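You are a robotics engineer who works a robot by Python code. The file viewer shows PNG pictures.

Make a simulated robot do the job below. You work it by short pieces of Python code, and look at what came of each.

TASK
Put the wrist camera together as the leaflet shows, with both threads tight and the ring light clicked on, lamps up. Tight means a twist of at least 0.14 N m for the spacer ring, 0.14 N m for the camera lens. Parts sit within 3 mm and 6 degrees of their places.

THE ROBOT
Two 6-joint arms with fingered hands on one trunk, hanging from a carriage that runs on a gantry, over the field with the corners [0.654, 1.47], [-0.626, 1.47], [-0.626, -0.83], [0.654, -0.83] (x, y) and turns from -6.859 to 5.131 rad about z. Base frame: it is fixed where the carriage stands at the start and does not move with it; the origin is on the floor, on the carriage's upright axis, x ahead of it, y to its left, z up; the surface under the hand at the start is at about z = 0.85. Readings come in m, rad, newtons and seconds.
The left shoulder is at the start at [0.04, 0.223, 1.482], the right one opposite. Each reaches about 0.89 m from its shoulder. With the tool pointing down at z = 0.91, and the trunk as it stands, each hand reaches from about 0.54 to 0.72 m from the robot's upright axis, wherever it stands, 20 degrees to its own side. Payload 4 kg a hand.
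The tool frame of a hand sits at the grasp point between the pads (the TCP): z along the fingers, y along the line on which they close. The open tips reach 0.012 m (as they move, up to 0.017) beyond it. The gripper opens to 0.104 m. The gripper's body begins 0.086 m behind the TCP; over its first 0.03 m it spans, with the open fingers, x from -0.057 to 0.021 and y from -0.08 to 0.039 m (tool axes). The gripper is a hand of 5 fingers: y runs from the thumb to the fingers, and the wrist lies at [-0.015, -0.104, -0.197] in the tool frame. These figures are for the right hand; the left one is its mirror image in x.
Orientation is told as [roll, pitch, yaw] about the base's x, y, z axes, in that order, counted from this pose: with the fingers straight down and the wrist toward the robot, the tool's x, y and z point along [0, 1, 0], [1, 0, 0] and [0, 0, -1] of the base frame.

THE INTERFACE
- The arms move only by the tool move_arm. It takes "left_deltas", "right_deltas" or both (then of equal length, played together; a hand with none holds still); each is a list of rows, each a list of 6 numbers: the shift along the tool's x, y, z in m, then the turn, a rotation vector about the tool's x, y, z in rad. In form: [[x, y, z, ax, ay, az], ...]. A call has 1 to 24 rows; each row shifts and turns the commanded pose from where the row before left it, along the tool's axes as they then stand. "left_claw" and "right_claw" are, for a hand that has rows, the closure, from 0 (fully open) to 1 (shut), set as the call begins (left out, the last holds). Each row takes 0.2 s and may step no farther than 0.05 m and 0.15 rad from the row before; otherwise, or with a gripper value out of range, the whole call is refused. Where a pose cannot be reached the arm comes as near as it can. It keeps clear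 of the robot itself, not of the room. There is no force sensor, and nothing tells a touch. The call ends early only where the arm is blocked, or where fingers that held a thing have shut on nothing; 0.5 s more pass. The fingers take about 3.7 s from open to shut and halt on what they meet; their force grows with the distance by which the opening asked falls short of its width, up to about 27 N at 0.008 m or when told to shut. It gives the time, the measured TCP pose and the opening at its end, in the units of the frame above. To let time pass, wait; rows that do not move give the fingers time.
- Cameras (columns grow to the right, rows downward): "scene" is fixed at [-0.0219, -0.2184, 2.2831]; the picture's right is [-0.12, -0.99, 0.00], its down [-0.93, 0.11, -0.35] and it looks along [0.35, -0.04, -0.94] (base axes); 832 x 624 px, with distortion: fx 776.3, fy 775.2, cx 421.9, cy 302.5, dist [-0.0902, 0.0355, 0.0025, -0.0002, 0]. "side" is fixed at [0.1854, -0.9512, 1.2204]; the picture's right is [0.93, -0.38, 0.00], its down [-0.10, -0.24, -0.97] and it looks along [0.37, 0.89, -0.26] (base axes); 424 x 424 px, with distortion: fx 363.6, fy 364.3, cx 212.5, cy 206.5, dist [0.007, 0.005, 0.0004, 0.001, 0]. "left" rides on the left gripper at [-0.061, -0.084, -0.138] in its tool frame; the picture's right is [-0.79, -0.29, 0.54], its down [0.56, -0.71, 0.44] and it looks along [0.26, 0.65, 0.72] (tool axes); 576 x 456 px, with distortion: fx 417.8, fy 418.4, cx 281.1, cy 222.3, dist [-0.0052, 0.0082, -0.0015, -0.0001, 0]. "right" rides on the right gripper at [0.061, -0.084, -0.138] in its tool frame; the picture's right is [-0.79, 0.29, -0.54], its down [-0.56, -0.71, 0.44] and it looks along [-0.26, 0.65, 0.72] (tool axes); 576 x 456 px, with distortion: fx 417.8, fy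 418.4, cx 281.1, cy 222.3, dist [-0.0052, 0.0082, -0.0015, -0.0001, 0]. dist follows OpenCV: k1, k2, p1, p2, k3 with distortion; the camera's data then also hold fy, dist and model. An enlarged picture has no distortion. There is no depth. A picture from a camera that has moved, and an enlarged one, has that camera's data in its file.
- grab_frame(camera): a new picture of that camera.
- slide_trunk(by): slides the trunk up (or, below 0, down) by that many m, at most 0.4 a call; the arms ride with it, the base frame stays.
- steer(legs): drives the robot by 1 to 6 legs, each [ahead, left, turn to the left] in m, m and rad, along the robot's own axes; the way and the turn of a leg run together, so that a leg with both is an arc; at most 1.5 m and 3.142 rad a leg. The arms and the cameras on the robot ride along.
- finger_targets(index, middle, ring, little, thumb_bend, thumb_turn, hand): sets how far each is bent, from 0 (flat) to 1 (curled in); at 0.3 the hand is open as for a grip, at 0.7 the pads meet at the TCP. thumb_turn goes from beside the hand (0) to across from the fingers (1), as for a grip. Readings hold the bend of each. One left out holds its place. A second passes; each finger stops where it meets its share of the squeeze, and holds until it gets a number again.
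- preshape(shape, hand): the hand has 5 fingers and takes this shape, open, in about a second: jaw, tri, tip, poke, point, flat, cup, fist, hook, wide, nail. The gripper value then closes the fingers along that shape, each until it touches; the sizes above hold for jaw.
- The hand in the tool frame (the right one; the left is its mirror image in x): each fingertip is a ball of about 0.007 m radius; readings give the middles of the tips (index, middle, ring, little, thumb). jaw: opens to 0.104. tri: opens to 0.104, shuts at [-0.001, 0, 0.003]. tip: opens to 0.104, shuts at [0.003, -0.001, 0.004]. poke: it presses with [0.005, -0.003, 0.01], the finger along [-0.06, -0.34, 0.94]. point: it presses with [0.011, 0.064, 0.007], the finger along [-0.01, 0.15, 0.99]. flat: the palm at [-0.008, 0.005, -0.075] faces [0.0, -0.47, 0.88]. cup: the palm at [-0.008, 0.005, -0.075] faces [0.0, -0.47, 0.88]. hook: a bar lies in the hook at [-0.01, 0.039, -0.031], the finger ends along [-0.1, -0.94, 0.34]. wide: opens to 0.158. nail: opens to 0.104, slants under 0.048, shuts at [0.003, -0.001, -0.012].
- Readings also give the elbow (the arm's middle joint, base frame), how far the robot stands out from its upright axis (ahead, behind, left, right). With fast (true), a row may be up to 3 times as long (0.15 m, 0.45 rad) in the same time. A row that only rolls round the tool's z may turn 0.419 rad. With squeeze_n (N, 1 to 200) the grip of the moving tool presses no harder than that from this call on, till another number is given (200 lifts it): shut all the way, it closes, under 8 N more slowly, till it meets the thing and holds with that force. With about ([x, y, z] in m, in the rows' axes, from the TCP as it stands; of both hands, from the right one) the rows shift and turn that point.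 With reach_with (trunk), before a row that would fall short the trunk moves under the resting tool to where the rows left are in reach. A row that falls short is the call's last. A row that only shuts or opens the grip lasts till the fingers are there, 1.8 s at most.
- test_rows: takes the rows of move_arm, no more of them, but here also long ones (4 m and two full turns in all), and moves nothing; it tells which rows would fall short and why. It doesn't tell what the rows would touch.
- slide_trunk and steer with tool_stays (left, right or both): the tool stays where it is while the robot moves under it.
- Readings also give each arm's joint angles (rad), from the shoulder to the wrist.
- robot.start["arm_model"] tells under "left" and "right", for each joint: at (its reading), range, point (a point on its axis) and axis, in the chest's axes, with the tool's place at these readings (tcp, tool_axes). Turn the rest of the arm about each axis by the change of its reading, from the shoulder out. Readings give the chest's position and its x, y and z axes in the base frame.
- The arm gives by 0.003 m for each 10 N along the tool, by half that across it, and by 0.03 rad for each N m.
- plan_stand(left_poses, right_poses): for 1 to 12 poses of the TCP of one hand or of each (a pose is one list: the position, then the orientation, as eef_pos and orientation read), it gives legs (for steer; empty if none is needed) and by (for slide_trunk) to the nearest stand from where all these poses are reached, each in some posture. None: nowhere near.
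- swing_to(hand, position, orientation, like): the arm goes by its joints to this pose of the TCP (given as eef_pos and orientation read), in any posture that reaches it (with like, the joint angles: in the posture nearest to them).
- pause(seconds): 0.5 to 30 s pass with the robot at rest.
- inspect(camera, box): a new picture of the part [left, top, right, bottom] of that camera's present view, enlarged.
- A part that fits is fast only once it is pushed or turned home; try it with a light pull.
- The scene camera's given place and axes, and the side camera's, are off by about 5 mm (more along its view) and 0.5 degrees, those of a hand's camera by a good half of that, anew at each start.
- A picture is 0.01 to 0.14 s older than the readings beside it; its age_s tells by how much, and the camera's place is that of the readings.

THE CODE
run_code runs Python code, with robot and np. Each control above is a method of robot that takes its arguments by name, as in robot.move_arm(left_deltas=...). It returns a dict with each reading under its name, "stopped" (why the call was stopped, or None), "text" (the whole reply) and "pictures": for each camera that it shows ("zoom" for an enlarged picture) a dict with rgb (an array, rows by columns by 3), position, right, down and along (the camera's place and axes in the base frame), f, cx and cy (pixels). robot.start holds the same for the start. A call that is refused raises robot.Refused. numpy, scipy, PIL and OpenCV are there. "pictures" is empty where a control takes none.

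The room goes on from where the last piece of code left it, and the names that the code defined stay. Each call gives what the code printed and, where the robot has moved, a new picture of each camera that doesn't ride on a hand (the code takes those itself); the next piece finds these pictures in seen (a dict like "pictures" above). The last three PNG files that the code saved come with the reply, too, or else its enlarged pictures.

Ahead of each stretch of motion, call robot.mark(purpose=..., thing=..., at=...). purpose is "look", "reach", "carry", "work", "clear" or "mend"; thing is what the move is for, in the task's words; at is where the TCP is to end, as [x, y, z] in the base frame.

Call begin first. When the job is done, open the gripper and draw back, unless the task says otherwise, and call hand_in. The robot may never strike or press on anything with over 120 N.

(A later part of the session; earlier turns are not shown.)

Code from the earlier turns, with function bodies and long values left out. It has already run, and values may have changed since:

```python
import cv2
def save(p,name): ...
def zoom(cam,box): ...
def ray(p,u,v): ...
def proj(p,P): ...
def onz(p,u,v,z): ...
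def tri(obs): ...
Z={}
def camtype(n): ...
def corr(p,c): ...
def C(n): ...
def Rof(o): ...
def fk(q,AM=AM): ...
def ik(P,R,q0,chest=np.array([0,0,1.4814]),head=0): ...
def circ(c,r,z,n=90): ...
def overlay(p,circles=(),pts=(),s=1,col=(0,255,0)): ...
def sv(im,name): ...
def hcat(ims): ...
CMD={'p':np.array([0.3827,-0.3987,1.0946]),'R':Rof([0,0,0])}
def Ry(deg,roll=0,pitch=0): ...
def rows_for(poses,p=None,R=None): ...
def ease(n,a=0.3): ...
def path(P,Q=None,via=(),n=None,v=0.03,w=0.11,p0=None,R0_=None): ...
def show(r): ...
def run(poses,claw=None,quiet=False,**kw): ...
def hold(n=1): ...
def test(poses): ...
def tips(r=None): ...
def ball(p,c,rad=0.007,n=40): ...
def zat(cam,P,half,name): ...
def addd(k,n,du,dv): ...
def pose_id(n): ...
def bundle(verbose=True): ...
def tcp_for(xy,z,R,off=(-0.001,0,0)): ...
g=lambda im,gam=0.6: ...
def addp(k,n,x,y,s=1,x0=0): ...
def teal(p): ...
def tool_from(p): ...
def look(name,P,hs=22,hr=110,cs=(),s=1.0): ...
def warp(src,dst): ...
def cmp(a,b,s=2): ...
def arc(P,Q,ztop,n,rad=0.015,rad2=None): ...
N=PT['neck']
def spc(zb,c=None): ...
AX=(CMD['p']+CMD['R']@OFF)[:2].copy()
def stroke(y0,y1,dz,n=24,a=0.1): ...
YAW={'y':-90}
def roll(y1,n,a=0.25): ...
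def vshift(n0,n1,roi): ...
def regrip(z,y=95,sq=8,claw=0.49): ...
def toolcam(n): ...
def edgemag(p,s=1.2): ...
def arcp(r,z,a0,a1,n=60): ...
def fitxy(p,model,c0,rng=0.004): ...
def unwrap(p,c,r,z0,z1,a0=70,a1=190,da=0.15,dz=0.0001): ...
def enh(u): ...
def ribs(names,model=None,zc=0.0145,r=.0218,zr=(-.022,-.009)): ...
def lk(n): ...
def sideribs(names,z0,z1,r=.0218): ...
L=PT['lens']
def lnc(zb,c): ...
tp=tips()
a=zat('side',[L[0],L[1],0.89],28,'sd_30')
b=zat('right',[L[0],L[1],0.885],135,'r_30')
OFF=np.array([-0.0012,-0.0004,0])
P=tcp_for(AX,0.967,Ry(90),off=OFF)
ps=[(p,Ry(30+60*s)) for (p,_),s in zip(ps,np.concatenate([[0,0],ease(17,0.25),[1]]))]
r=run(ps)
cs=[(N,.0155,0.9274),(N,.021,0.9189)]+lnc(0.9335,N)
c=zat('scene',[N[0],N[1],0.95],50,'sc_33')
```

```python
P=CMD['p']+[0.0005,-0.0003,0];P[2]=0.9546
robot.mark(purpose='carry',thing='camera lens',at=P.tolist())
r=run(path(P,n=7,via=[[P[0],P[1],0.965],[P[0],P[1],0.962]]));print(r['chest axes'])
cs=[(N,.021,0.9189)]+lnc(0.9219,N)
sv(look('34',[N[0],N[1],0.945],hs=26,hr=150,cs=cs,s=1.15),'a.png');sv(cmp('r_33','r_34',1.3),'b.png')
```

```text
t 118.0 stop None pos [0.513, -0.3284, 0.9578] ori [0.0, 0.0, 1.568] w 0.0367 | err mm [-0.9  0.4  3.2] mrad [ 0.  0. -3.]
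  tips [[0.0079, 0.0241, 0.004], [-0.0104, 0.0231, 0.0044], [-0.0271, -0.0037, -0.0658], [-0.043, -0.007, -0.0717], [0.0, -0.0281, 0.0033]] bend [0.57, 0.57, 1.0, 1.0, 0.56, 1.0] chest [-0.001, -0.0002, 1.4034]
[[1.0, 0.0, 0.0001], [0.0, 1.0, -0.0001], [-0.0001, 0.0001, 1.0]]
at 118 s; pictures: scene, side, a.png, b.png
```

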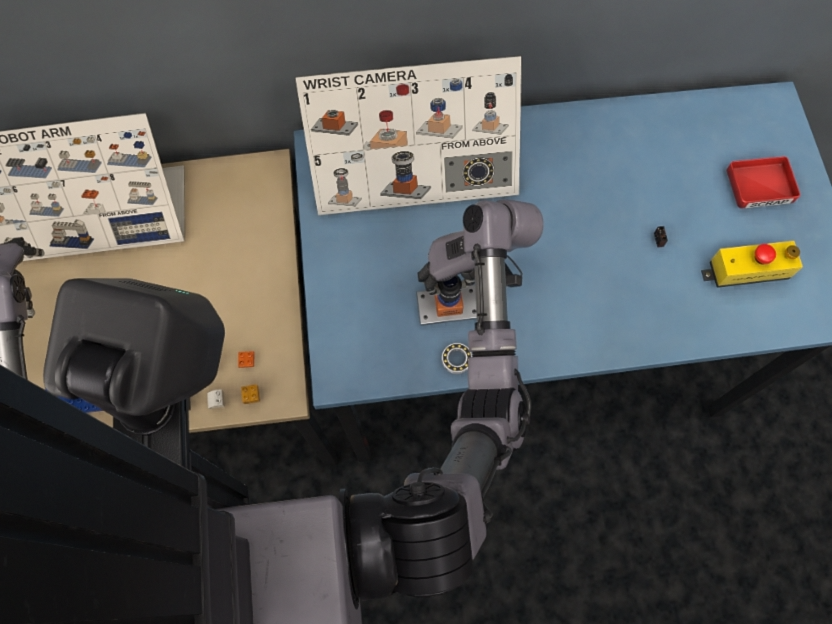

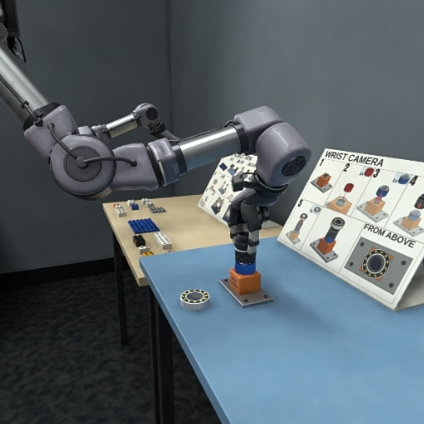

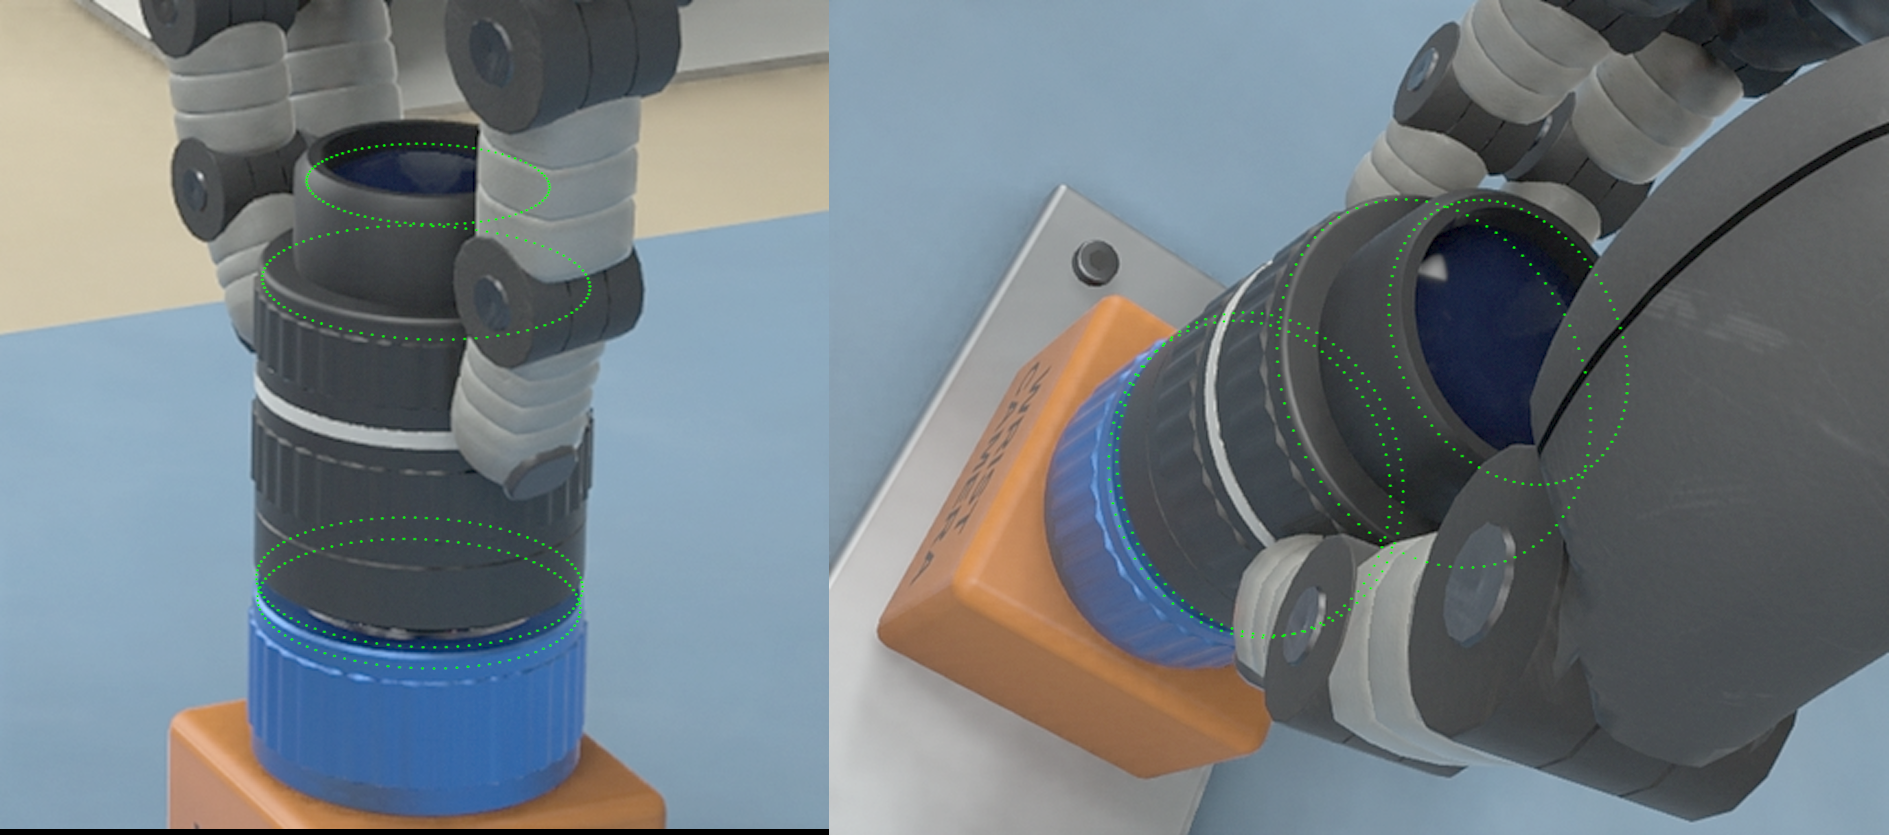

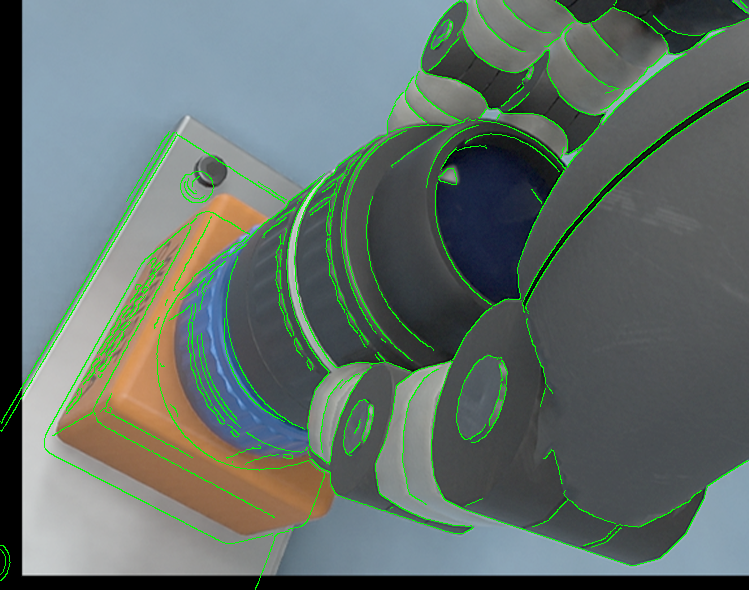

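```python
def vshiftL(n1,roi,n0='sd_34'):
    A=np.asarray(Z[n0]['rgb']).astype(np.float32).mean(2);B=warp(Z[n1],Z[n0]).astype(np.float32).mean(2)
    x0,y0,x1,y1=roi;best=[]
    for dy in np.arange(-5,25,0.05):
        W=cv2.warpAffine(B,np.float32([[1,0,0.02*dy],[0,1,-dy]]),B.shape[::-1]);best.append((-np.corrcoef(W[y0:y1,x0:x1].ravel(),A[y0:y1,x0:x1].ravel())[0,1],dy))
    e,dy=min(best);q=proj(C(n0),[[N[0],N[1],0.95],[N[0],N[1],0.949]]);return round(float(dy/(q[1,1]-q[0,1])),2),round(float(-e),2)
ML=np.vstack([arcp(.0138,0,70,190),arcp(.0215,-.0305,85,175),arcp(.0215,-.0325,85,175)])
def lkL(n):
    im=look(n,[N[0],N[1],0.945],hs=26,hr=150,s=1.0);print(n,'sunk mm',vshiftL('sd_'+n,(133,185,158,225)));return im
def ribsL(ns):return ribs(ns,ML,0.021,.0218,(-.040,-.014))
OFF=np.array([-0.0009,-0.0003,0])
ps=stroke(90,-90,0.0);test(ps)
robot.mark(purpose='work',thing='camera lens',at=ps[-1][0].tolist())
r=run(ps,squeeze_n=8);YAW['y']=-90;print(r['chest axes'])
sv(lkL('35'),'a.png');sv(cmp('r_34','r_35',1.3),'b.png');sv(ribsL(['34','35']),'c.png')
```

```text
every row is in reach
right fingertips at the last pose, as now bent (base frame): [[0.523, -0.353, 0.951], [0.505, -0.353, 0.951], [0.488, -0.325, 1.02], [0.472, -0.322, 1.026], [0.515, -0.301, 0.952]]
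t 123.1 stop None pos [0.5153, -0.33, 0.9566] ori [0.005, -0.007, -1.571] w 0.0367 | err mm [-0.2 -0.8  2. ] mrad [-7. -5. -0.]
  tips [[0.0079, 0.0241, 0.004], [-0.0104, 0.0231, 0.0044], [-0.0271, -0.0037, -0.0658], [-0.043, -0.007, -0.0717], [0.0002, -0.0266, 0.0031]] bend [0.57, 0.57, 1.0, 1.0, 0.55, 1.0] chest [-0.0011, -0.0005, 1.4033]
[[1.0, -0.0001, 0.0001], [0.0001, 1.0, -0.0004], [-0.0001, 0.0004, 1.0]]
35 sunk mm (0.57, 0.99)
34 [ 0.002  -0.0017  0.021 ]
35 [ 0.0031 -0.0017  0.021 ]
at 123 s; pictures: scene, side, a.png, b.png, c.png
```

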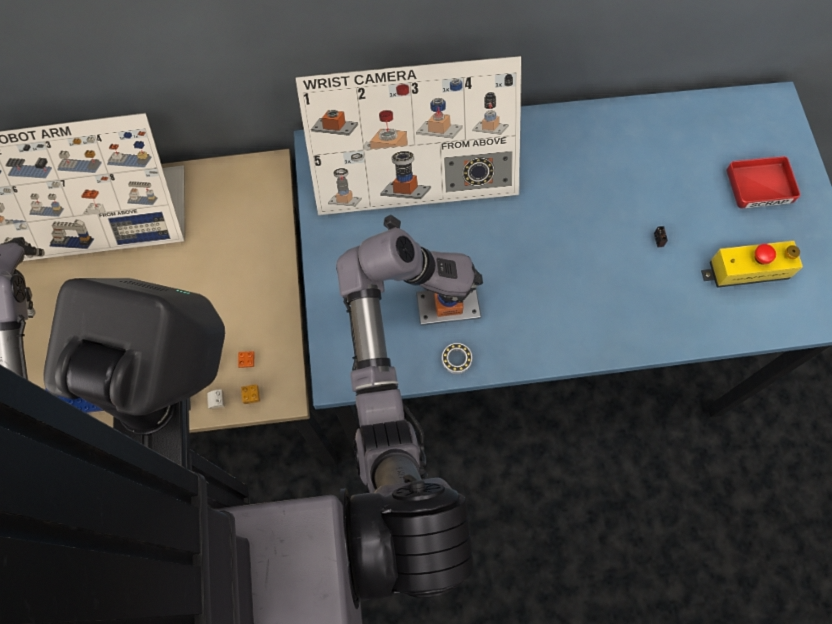

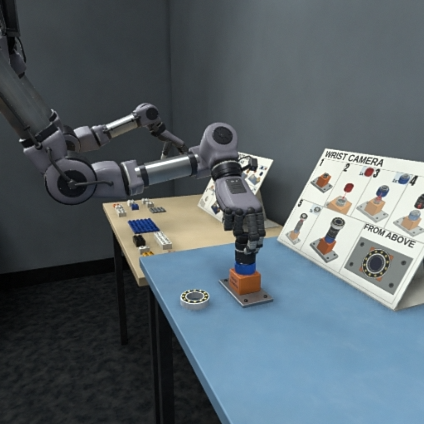

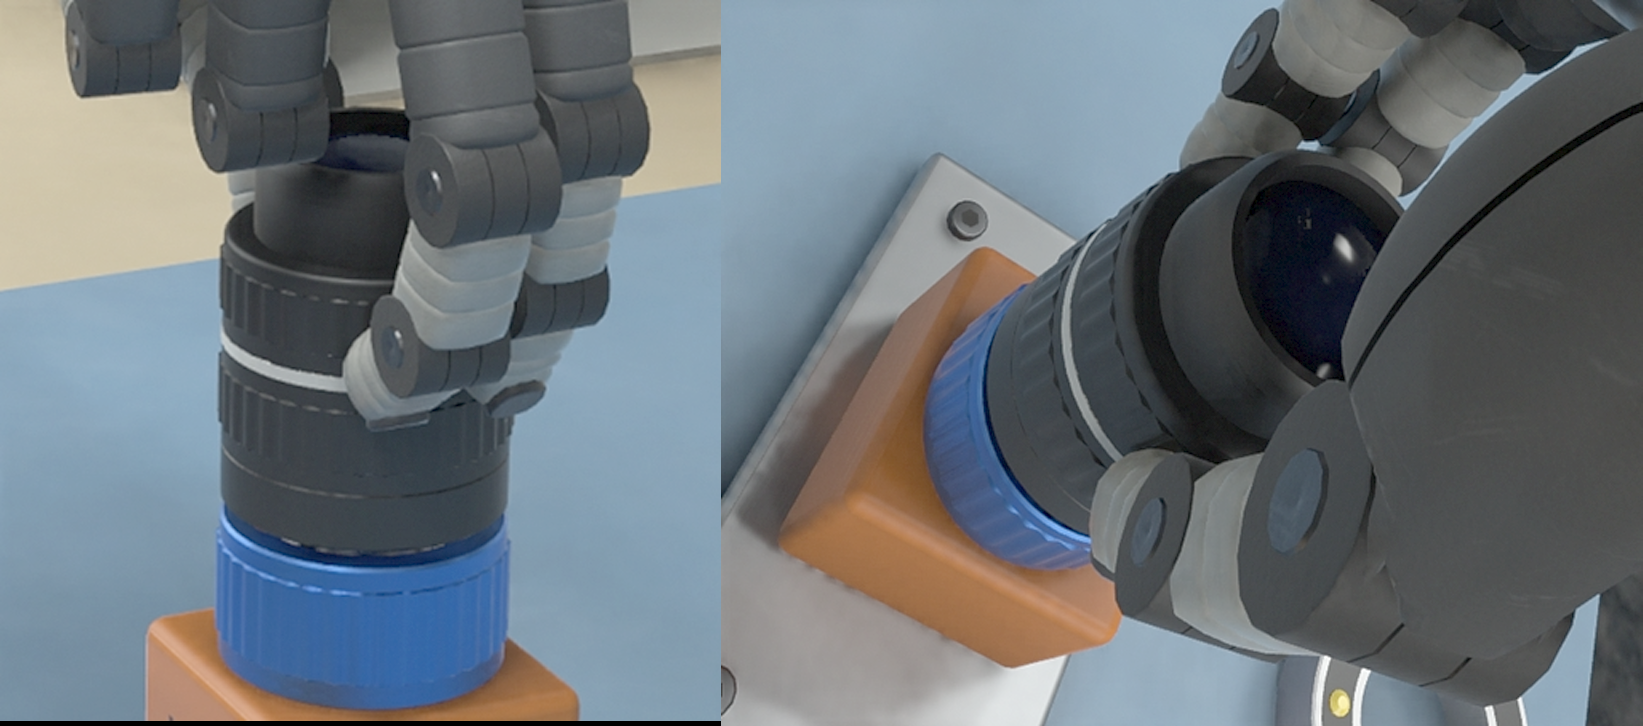

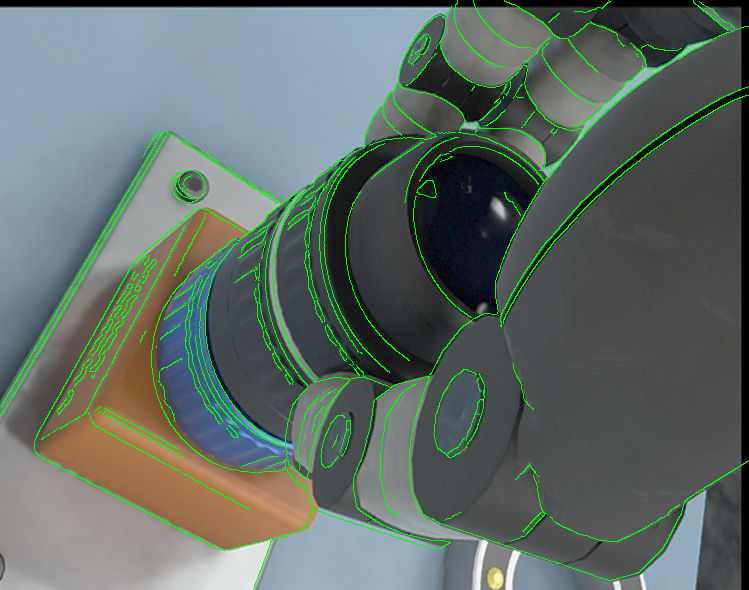

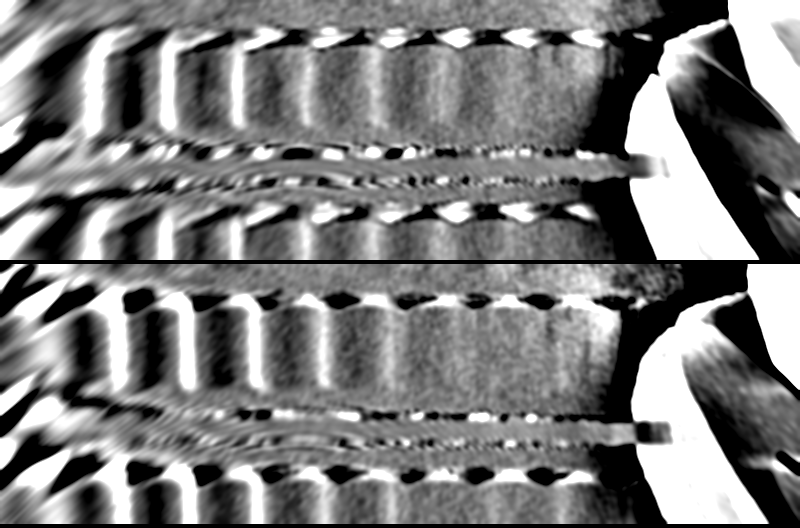

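```python
Pc=np.array([AX[0],AX[1],0.9565]);t=robot.test_rows(right_deltas=rows_for([(Pc,Ry(y)) for y in (-45,0,50,95,40,-20,-70,-110)]))['text'];print(t[:60])
assert t.startswith('every')
k=36;prev=0.55;z=0.9565
for i in range(4):
    robot.mark(purpose='work',thing='camera lens',at=[AX[0],AX[1],z])
    r=regrip(z);lkL(str(k))
    if not 0.031<r['right_grip_width']<0.042:break
    r=run(roll(-110,20,0.15));im=lkL(str(k+1));s=vshiftL('sd_%d'%(k+1),(133,185,158,225))[0];k+=2;z-=0.0006
    if r['stopped'] or s-prev<0.42:break
    prev=s
sv(im,'a.png');sv(ribsL([str(j) for j in range(max(36,k-4),k)]),'c.png')
```

```text
every row is in reach
right fingertips at the last pose, as 
t 129.1 stop None pos [0.5131, -0.3282, 0.9573] ori [0.001, -0.003, 1.662] w 0.0354 | err mm [-1.5  0.7  0.8] mrad [3. 1. 4.]
  tips [[0.0078, 0.024, 0.0041], [-0.0101, 0.023, 0.0048], [-0.0263, -0.0062, -0.0613], [-0.0417, -0.0091, -0.0666], [0.0005, -0.0275, 0.0028]] bend [0.57, 0.58, 0.99, 0.99, 0.56, 1.0] chest [0.0002, 0.0002, 1.4019]
36 sunk mm (0.51, 0.99)
t 133.6 stop None pos [0.5151, -0.331, 0.957] ori [0.002, -0.005, -1.921] w 0.0353 | err mm [ 0.5 -2.1  0.5] mrad [-5. -0. -1.]
  tips [[0.0078, 0.024, 0.0041], [-0.0098, 0.0247, 0.0037], [-0.0272, -0.0039, -0.0669], [-0.0428, -0.0067, -0.0715], [0.0005, -0.0275, 0.0028]] bend [0.57, 0.57, 1.0, 1.0, 0.55, 1.0] chest [0.0004, -0.0001, 1.4019]
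37 sunk mm (1.15, 0.99)
t 139.9 stop None pos [0.5138, -0.3293, 0.9573] ori [0.003, -0.001, 1.661] w 0.038 | err mm [-0.8 -0.4  1.4] mrad [1. 3. 3.]
  tips [[0.0078, 0.024, 0.0038], [-0.0104, 0.0243, 0.0026], [-0.0261, -0.007, -0.0612], [-0.0417, -0.0103, -0.0672], [0.0003, -0.0274, 0.0029]] bend [0.57, 0.57, 0.99, 1.0, 0.55, 1.0] chest [0.0002, 0.0001, 1.4019]
38 sunk mm (1.11, 0.99)
t 144.3 stop None pos [0.5145, -0.3296, 0.9568] ori [0.005, -0.006, -1.919] w 0.0376 | err mm [-0.1 -0.7  0.9] mrad [-7. -3.  1.]
  tips [[0.008, 0.0253, 0.0039], [-0.01, 0.024, 0.0044], [-0.0273, -0.0044, -0.0653], [-0.0435, -0.0074, -0.0708], [0.0007, -0.0266, 0.0029]] bend [0.57, 0.57, 1.0, 1.0, 0.55, 1.0] chest [0.0006, -0.0001, 1.4019]
39 sunk mm (1.77, 0.99)
t 150.5 stop None pos [0.5139, -0.3292, 0.956] ori [0.0, -0.005, 1.662] w 0.0359 | err mm [-0.7 -0.3  0.7] mrad [5. 0. 4.]
  tips [[0.0082, 0.0243, 0.0043], [-0.0103, 0.0239, 0.004], [-0.0263, -0.0068, -0.0611], [-0.042, -0.0085, -0.0661], [-0.0002, -0.0283, 0.0032]] bend [0.57, 0.57, 0.99, 1.0, 0.56, 1.0] chest [0.0002, 0.0001, 1.4019]
40 sunk mm (1.68, 1.0)
t 154.8 stop None pos [0.514, -0.3296, 0.9555] ori [0.001, -0.007, -1.921] w 0.0363 | err mm [-0.6 -0.7  0.2] mrad [-7.  1. -1.]
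  tips [[0.0081, 0.0247, 0.0039], [-0.0103, 0.0239, 0.004], [-0.0276, -0.0036, -0.0663], [-0.0429, -0.0069, -0.0708], [0.0, -0.0275, 0.0028]] bend [0.56, 0.57, 1.0, 1.0, 0.56, 1.0] chest [0.0004, 0.0001, 1.4019]
41 sunk mm (2.36, 0.99)
t 161.0 stop None pos [0.5123, -0.3271, 0.9558] ori [0.004, -0.003, 1.658] w 0.036 | err mm [-2.3  1.8  1.1] mrad [ 3.  4. -0.]
  tips [[0.0071, 0.022, 0.0034], [-0.0092, 0.0218, 0.0039], [-0.026, -0.0069, -0.06], [-0.042, -0.0105, -0.0662], [-0.0002, -0.0288, 0.003]] bend [0.58, 0.58, 0.98, 0.99, 0.55, 1.0] chest [0.0002, 0.0002, 1.4019]
42 sunk mm (2.24, 0.99)
t 165.3 stop None pos [0.5147, -0.332, 0.9553] ori [0.006, -0.002, -1.918] w 0.0341 | err mm [ 0.1 -3.1  0.6] mrad [-4. -5.  2.]
  tips [[0.0082, 0.0233, 0.0048], [-0.0093, 0.0234, 0.0041], [-0.0271, -0.0045, -0.0656], [-0.0433, -0.0064, -0.07], [0.0005, -0.0295, 0.0027]] bend [0.58, 0.58, 1.0, 1.0, 0.57, 1.0] chest [0.0001, -0.0002, 1.4019]
43 sunk mm (2.86, 0.99)
40 [ 0.0019 -0.0006  0.021 ]
41 [ 0.0025 -0.0001  0.021 ]
42 [ 0.0007 -0.0017  0.021 ]
43 [ 0.0008 -0.0007  0.021 ]
at 165 s; pictures: scene, side, a.png, c.png
```

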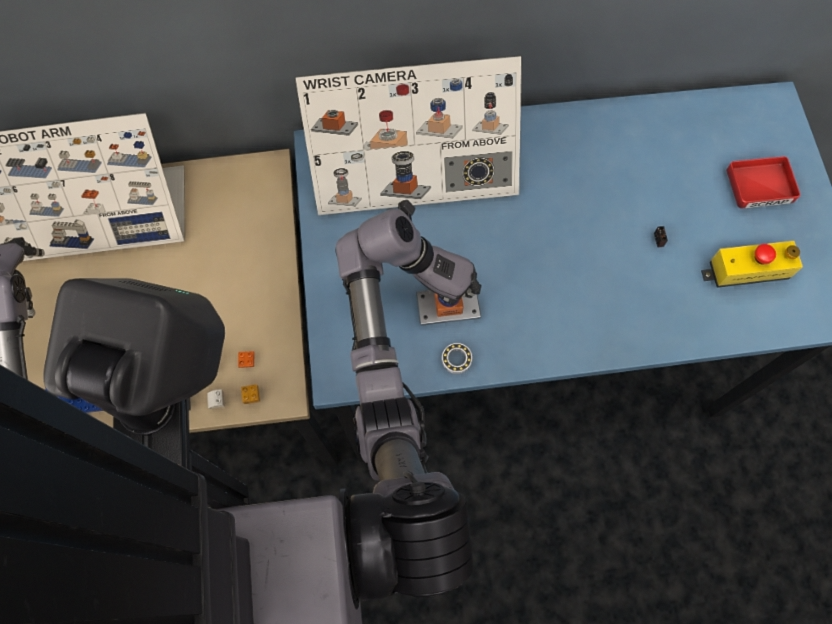

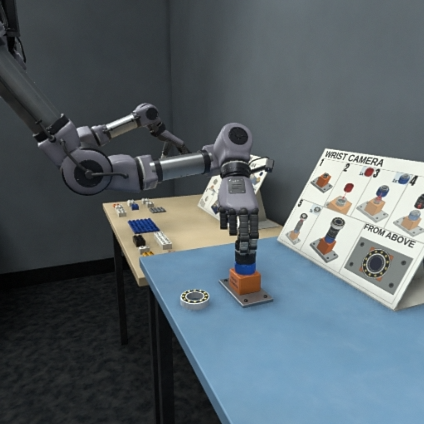

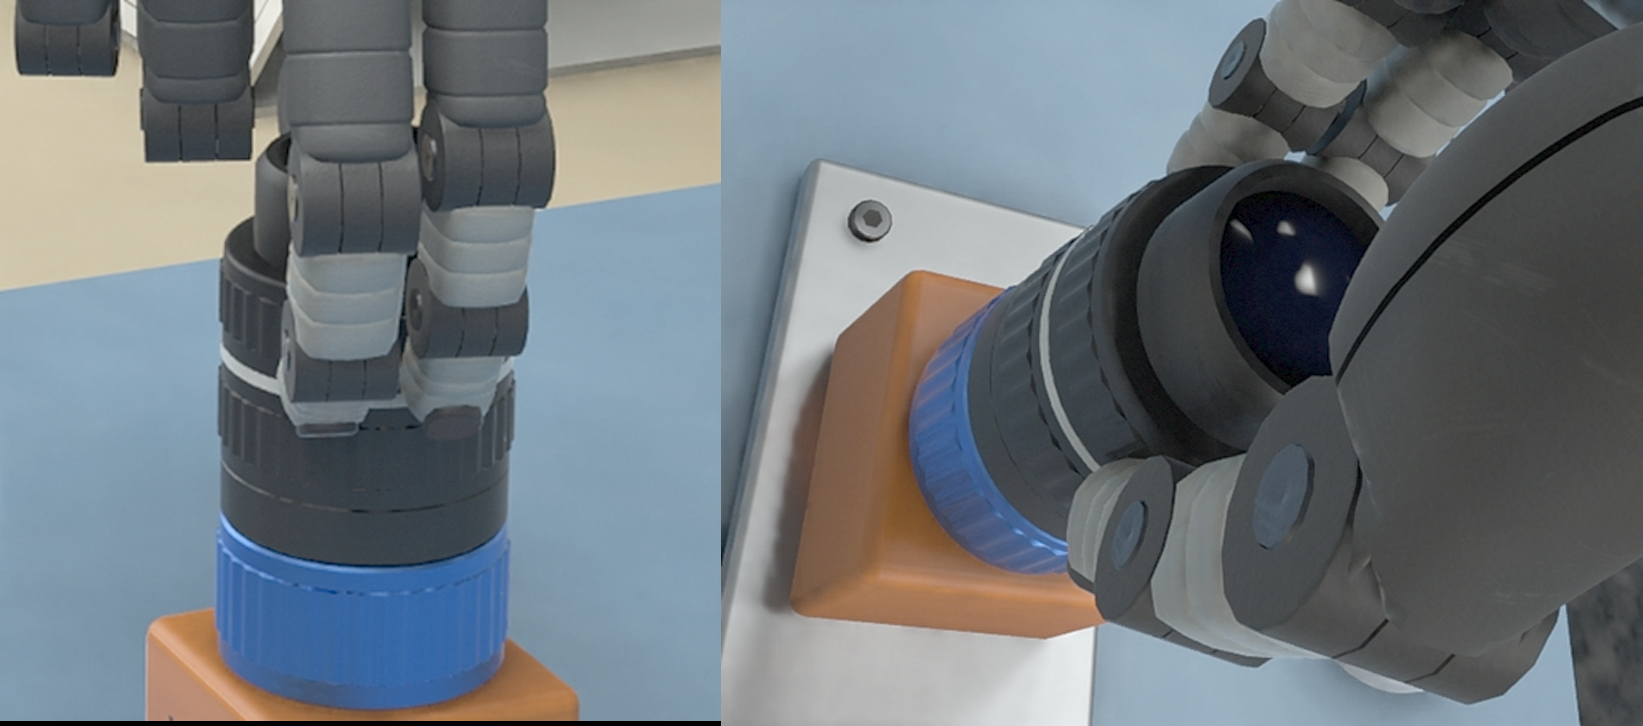

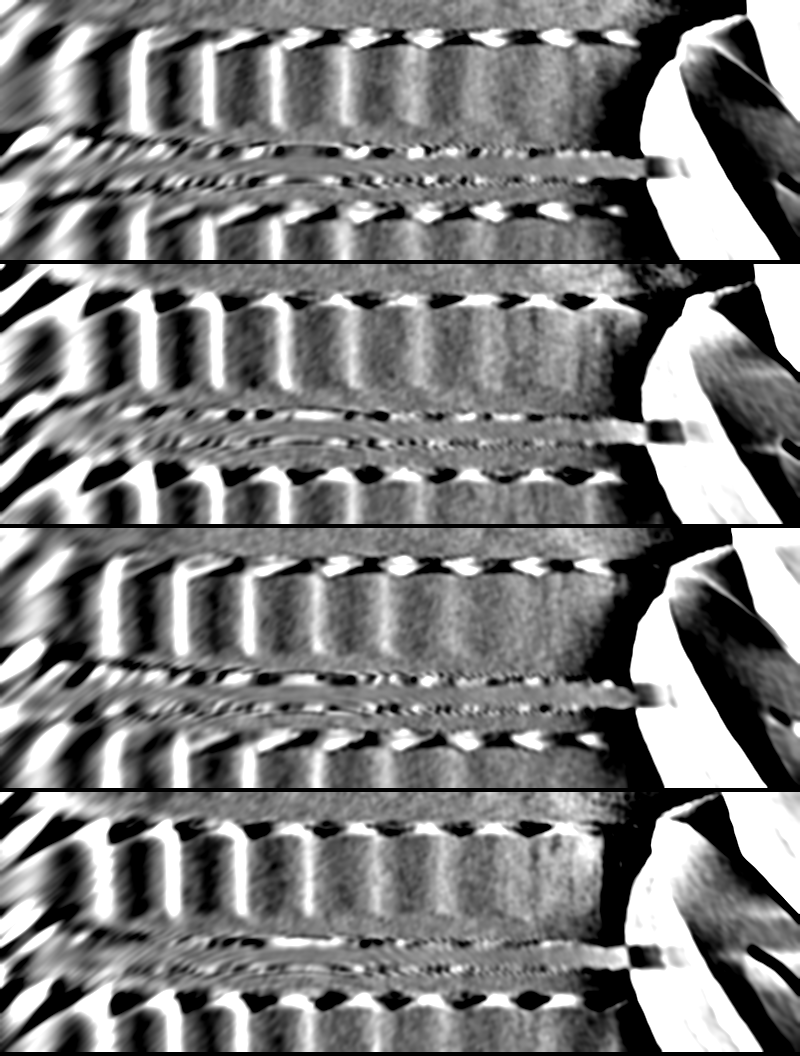

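```python
robot.mark(purpose='work',thing='camera lens',at=[AX[0],AX[1],0.9541])
regrip(0.9541);lkL('44')
r=run(roll(-10,13,0.15))
zat('side',[N[0],N[1],0.93],18,'sd_45z')
sv(lkL('45'),'a.png');sv(cmp('r_44','r_45',1.3),'b.png');sv(ribsL(['44','45']),'c.png')
```

```text
t 171.3 stop None pos [0.5133, -0.3289, 0.9553] ori [-0.003, -0.001, 1.658] w 0.0356 | err mm [-1.3 -0.   1.2] mrad [ 1. -3. -0.]
  tips [[0.0089, 0.0241, 0.0032], [-0.0089, 0.0244, 0.0033], [-0.0261, -0.0066, -0.0603], [-0.0417, -0.0088, -0.0661], [0.0002, -0.0262, 0.0024]] bend [0.57, 0.57, 0.98, 0.99, 0.56, 1.0] chest [0.0002, 0.0001, 1.4019]
44 sunk mm (2.84, 0.99)
t 174.4 stop None pos [0.5155, -0.3277, 0.9541] ori [0.002, -0.007, -0.164] w 0.037 | err mm [0.9 1.2 0. ] mrad [ 1. -7. 11.]
  tips [[0.0089, 0.0241, 0.0032], [-0.0089, 0.0244, 0.0033], [-0.0262, -0.0044, -0.0659], [-0.0432, -0.0068, -0.071], [-0.0019, -0.0277, 0.0039]] bend [0.58, 0.57, 1.0, 1.0, 0.55, 1.0] chest [0.0005, 0.0001, 1.402]
45 sunk mm (3.13, 0.81)
44 [ 0.002  -0.0015  0.021 ]
45 [ 0.0023 -0.0019  0.021 ]
at 174 s; pictures: scene, side, a.png, b.png, c.png
```

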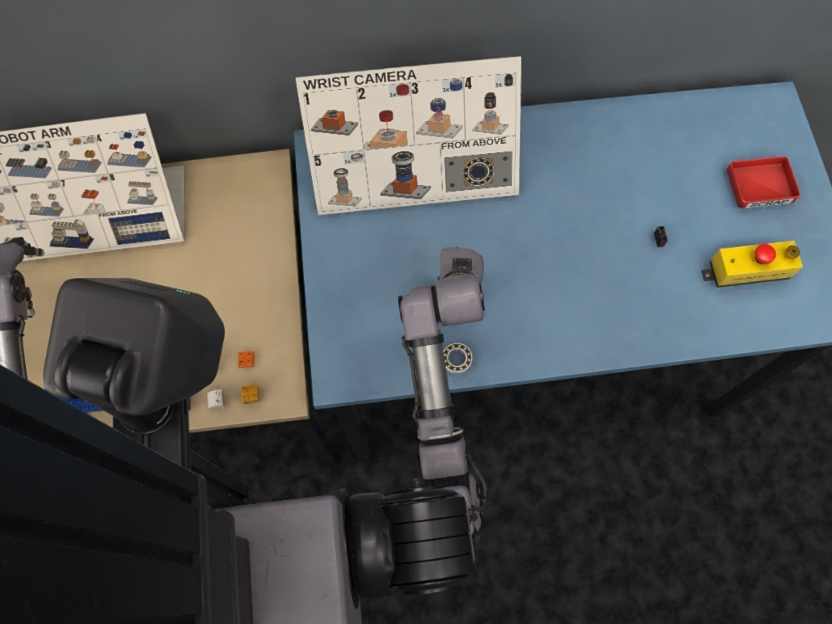

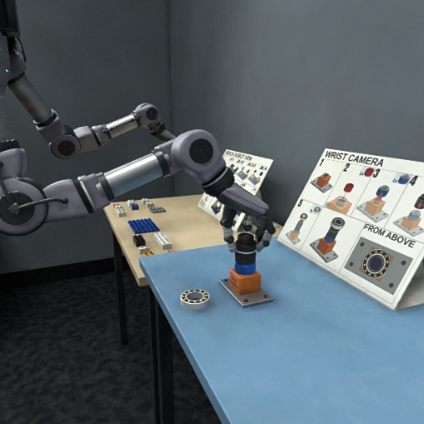

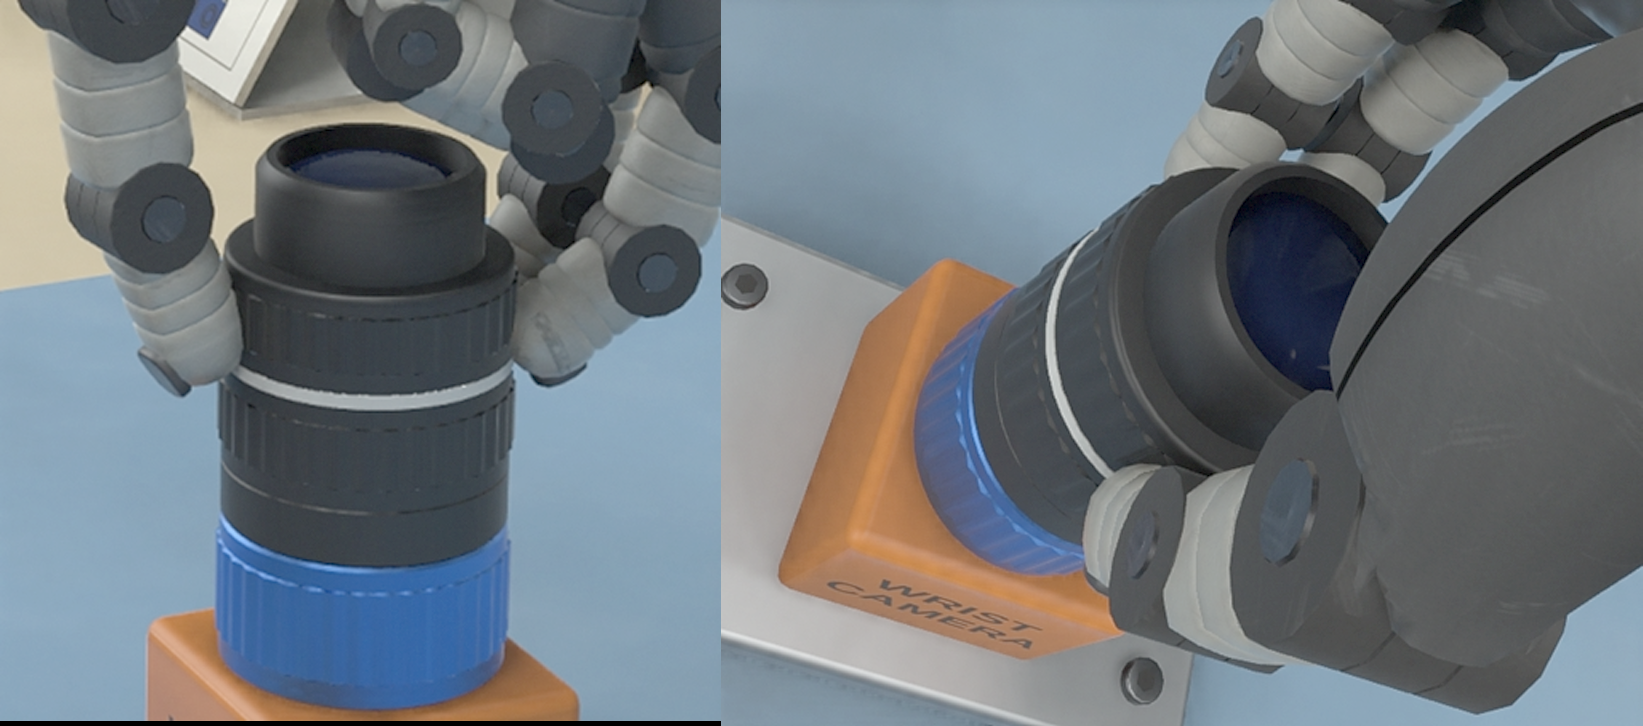

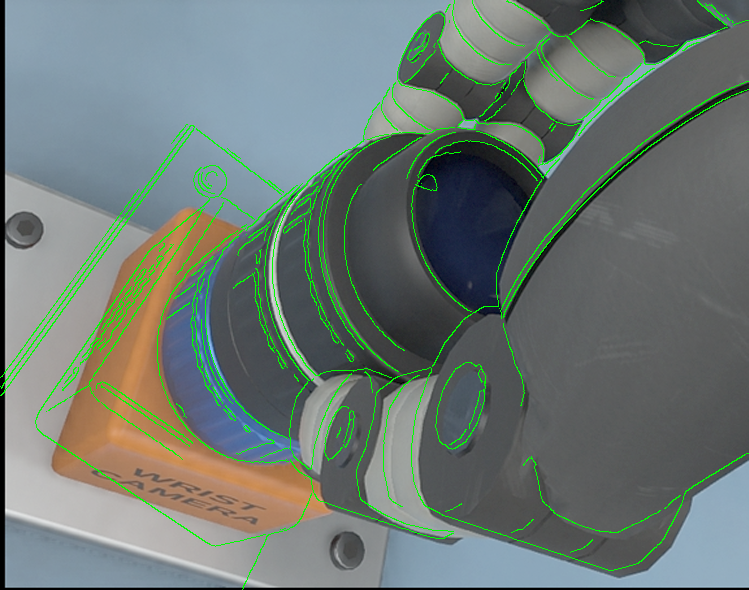

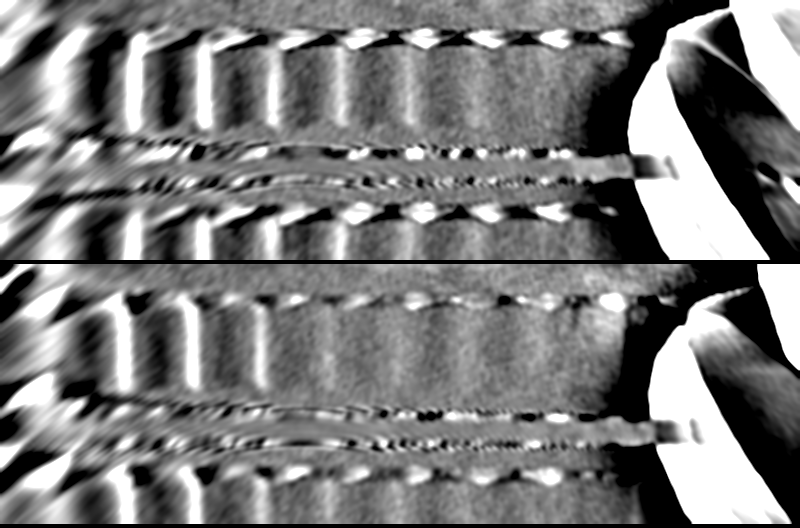

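```python
robot.mark(purpose='work',thing='camera lens',at=[AX[0],AX[1],0.9541])
r=run(hold(1)+roll(-24,6,0.2),claw=1.0,squeeze_n=13);print(r['right_joint angles'],r['chest axes'])
zat('side',[N[0],N[1],0.93],18,'sd_46z')
sv(lkL('46'),'a.png');sv(sideribs(['sd_45z','sd_46z'],0.905,0.945),'c.png')
```

```text
t 176.1 stop None pos [0.5162, -0.3255, 0.9554] ori [0.007, 0.0, -0.406] w 0.0353 | err mm [1.6 3.4 1.3] mrad [ 6. -3. 13.]
  tips [[0.0074, 0.0229, 0.0045], [-0.0101, 0.0255, 0.0039], [-0.0262, -0.0044, -0.0659], [-0.0432, -0.0068, -0.071], [-0.0008, -0.0264, 0.0026]] bend [0.58, 0.56, 1.0, 1.0, 0.56, 1.0] chest [0.0018, 0.0013, 1.4014]
[0.133, 0.054, 0.0, 1.77, -0.195, -1.307, 0.412] [[1.0, 0.0003, 0.0007], [-0.0003, 1.0, 0.0006], [-0.0007, -0.0006, 1.0]]
46 sunk mm (3.15, 0.97)
at 176 s; pictures: scene, side, a.png, c.png
```

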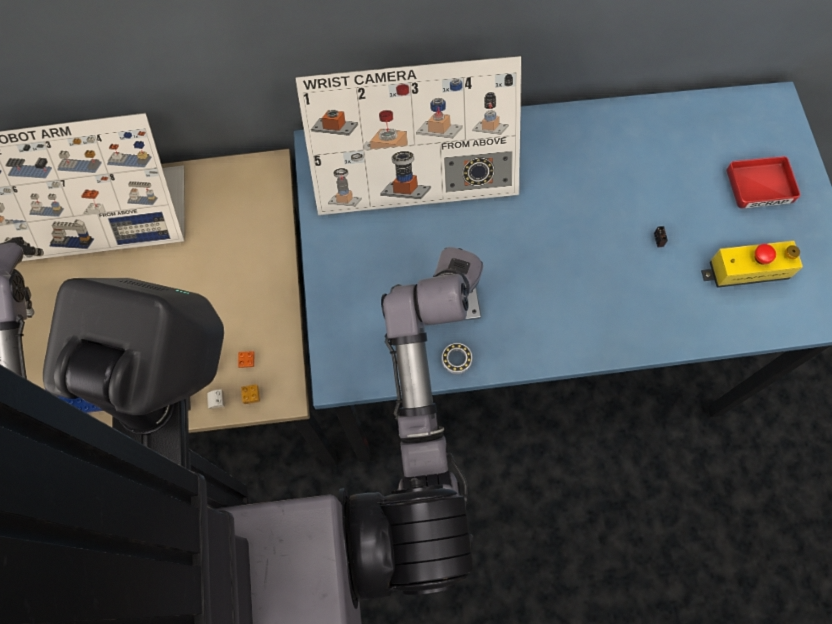

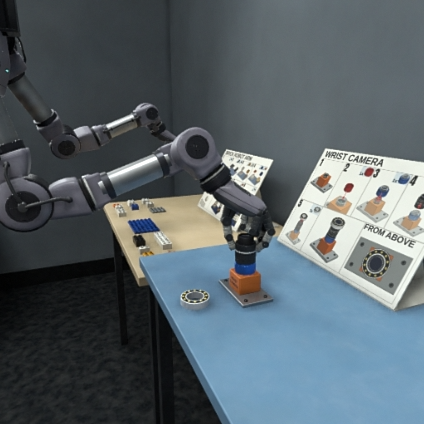

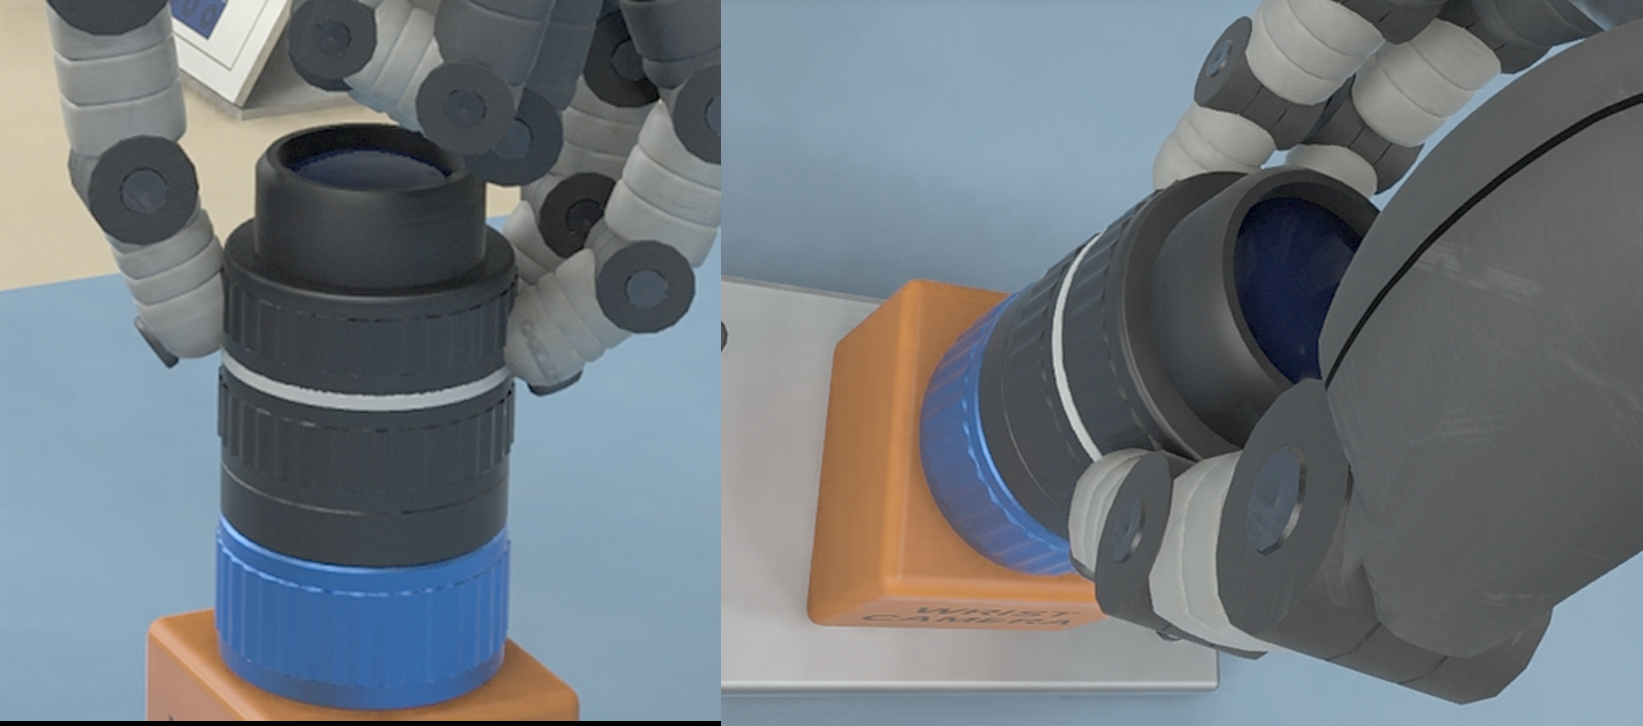

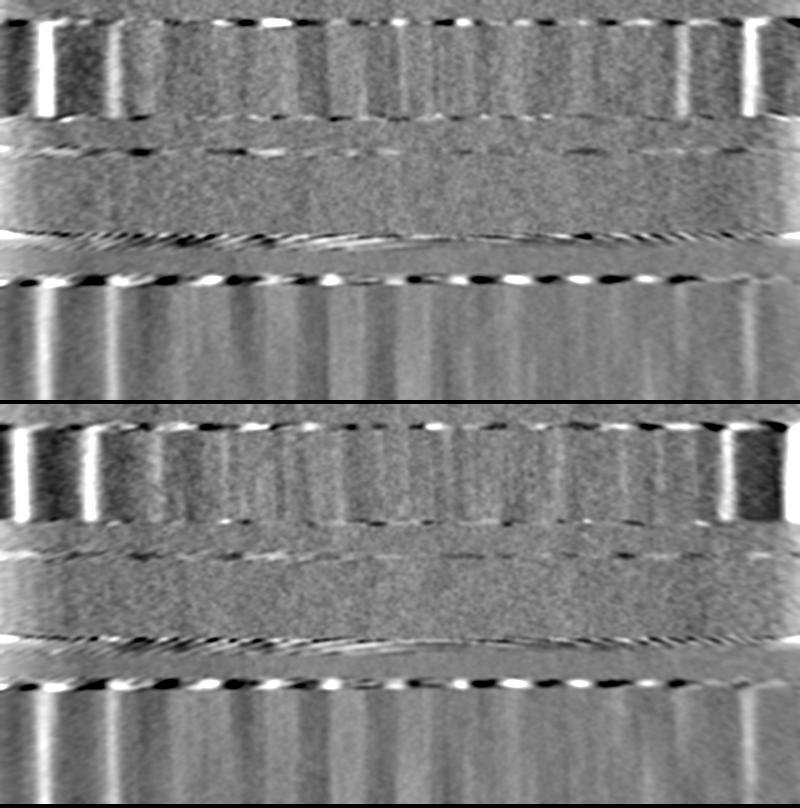

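```python
r=run(roll(-30,4,0.2));print(r['right_joint angles'],r['chest axes'])
zat('side',[N[0],N[1],0.93],18,'sd_47z')
sv(lkL('47'),'a.png');sv(cmp('r_46','r_47',1.3),'b.png');sv(sideribs(['sd_46z','sd_47z'],0.905,0.945),'c.png')
```

```text
t 177.2 stop None pos [0.5146, -0.328, 0.9553] ori [0.0, -0.007, -0.514] w 0.0354 | err mm [0.  0.9 1.2] mrad [-3. -6. 10.]
  tips [[0.0071, 0.0236, 0.0042], [-0.0101, 0.0255, 0.0039], [-0.0262, -0.0044, -0.0659], [-0.0432, -0.0068, -0.071], [-0.0008, -0.0264, 0.0026]] bend [0.57, 0.57, 1.0, 1.0, 0.56, 1.0] chest [0.0016, 0.0011, 1.4014]
[0.14, 0.024, 0.0, 1.749, -0.29, -1.314, 0.51] [[1.0, 0.0, 0.0006], [0.0, 1.0, 0.0005], [-0.0006, -0.0005, 1.0]]
47 sunk mm (3.14, 0.98)
at 177 s; pictures: scene, side, a.png, b.png, c.png
```

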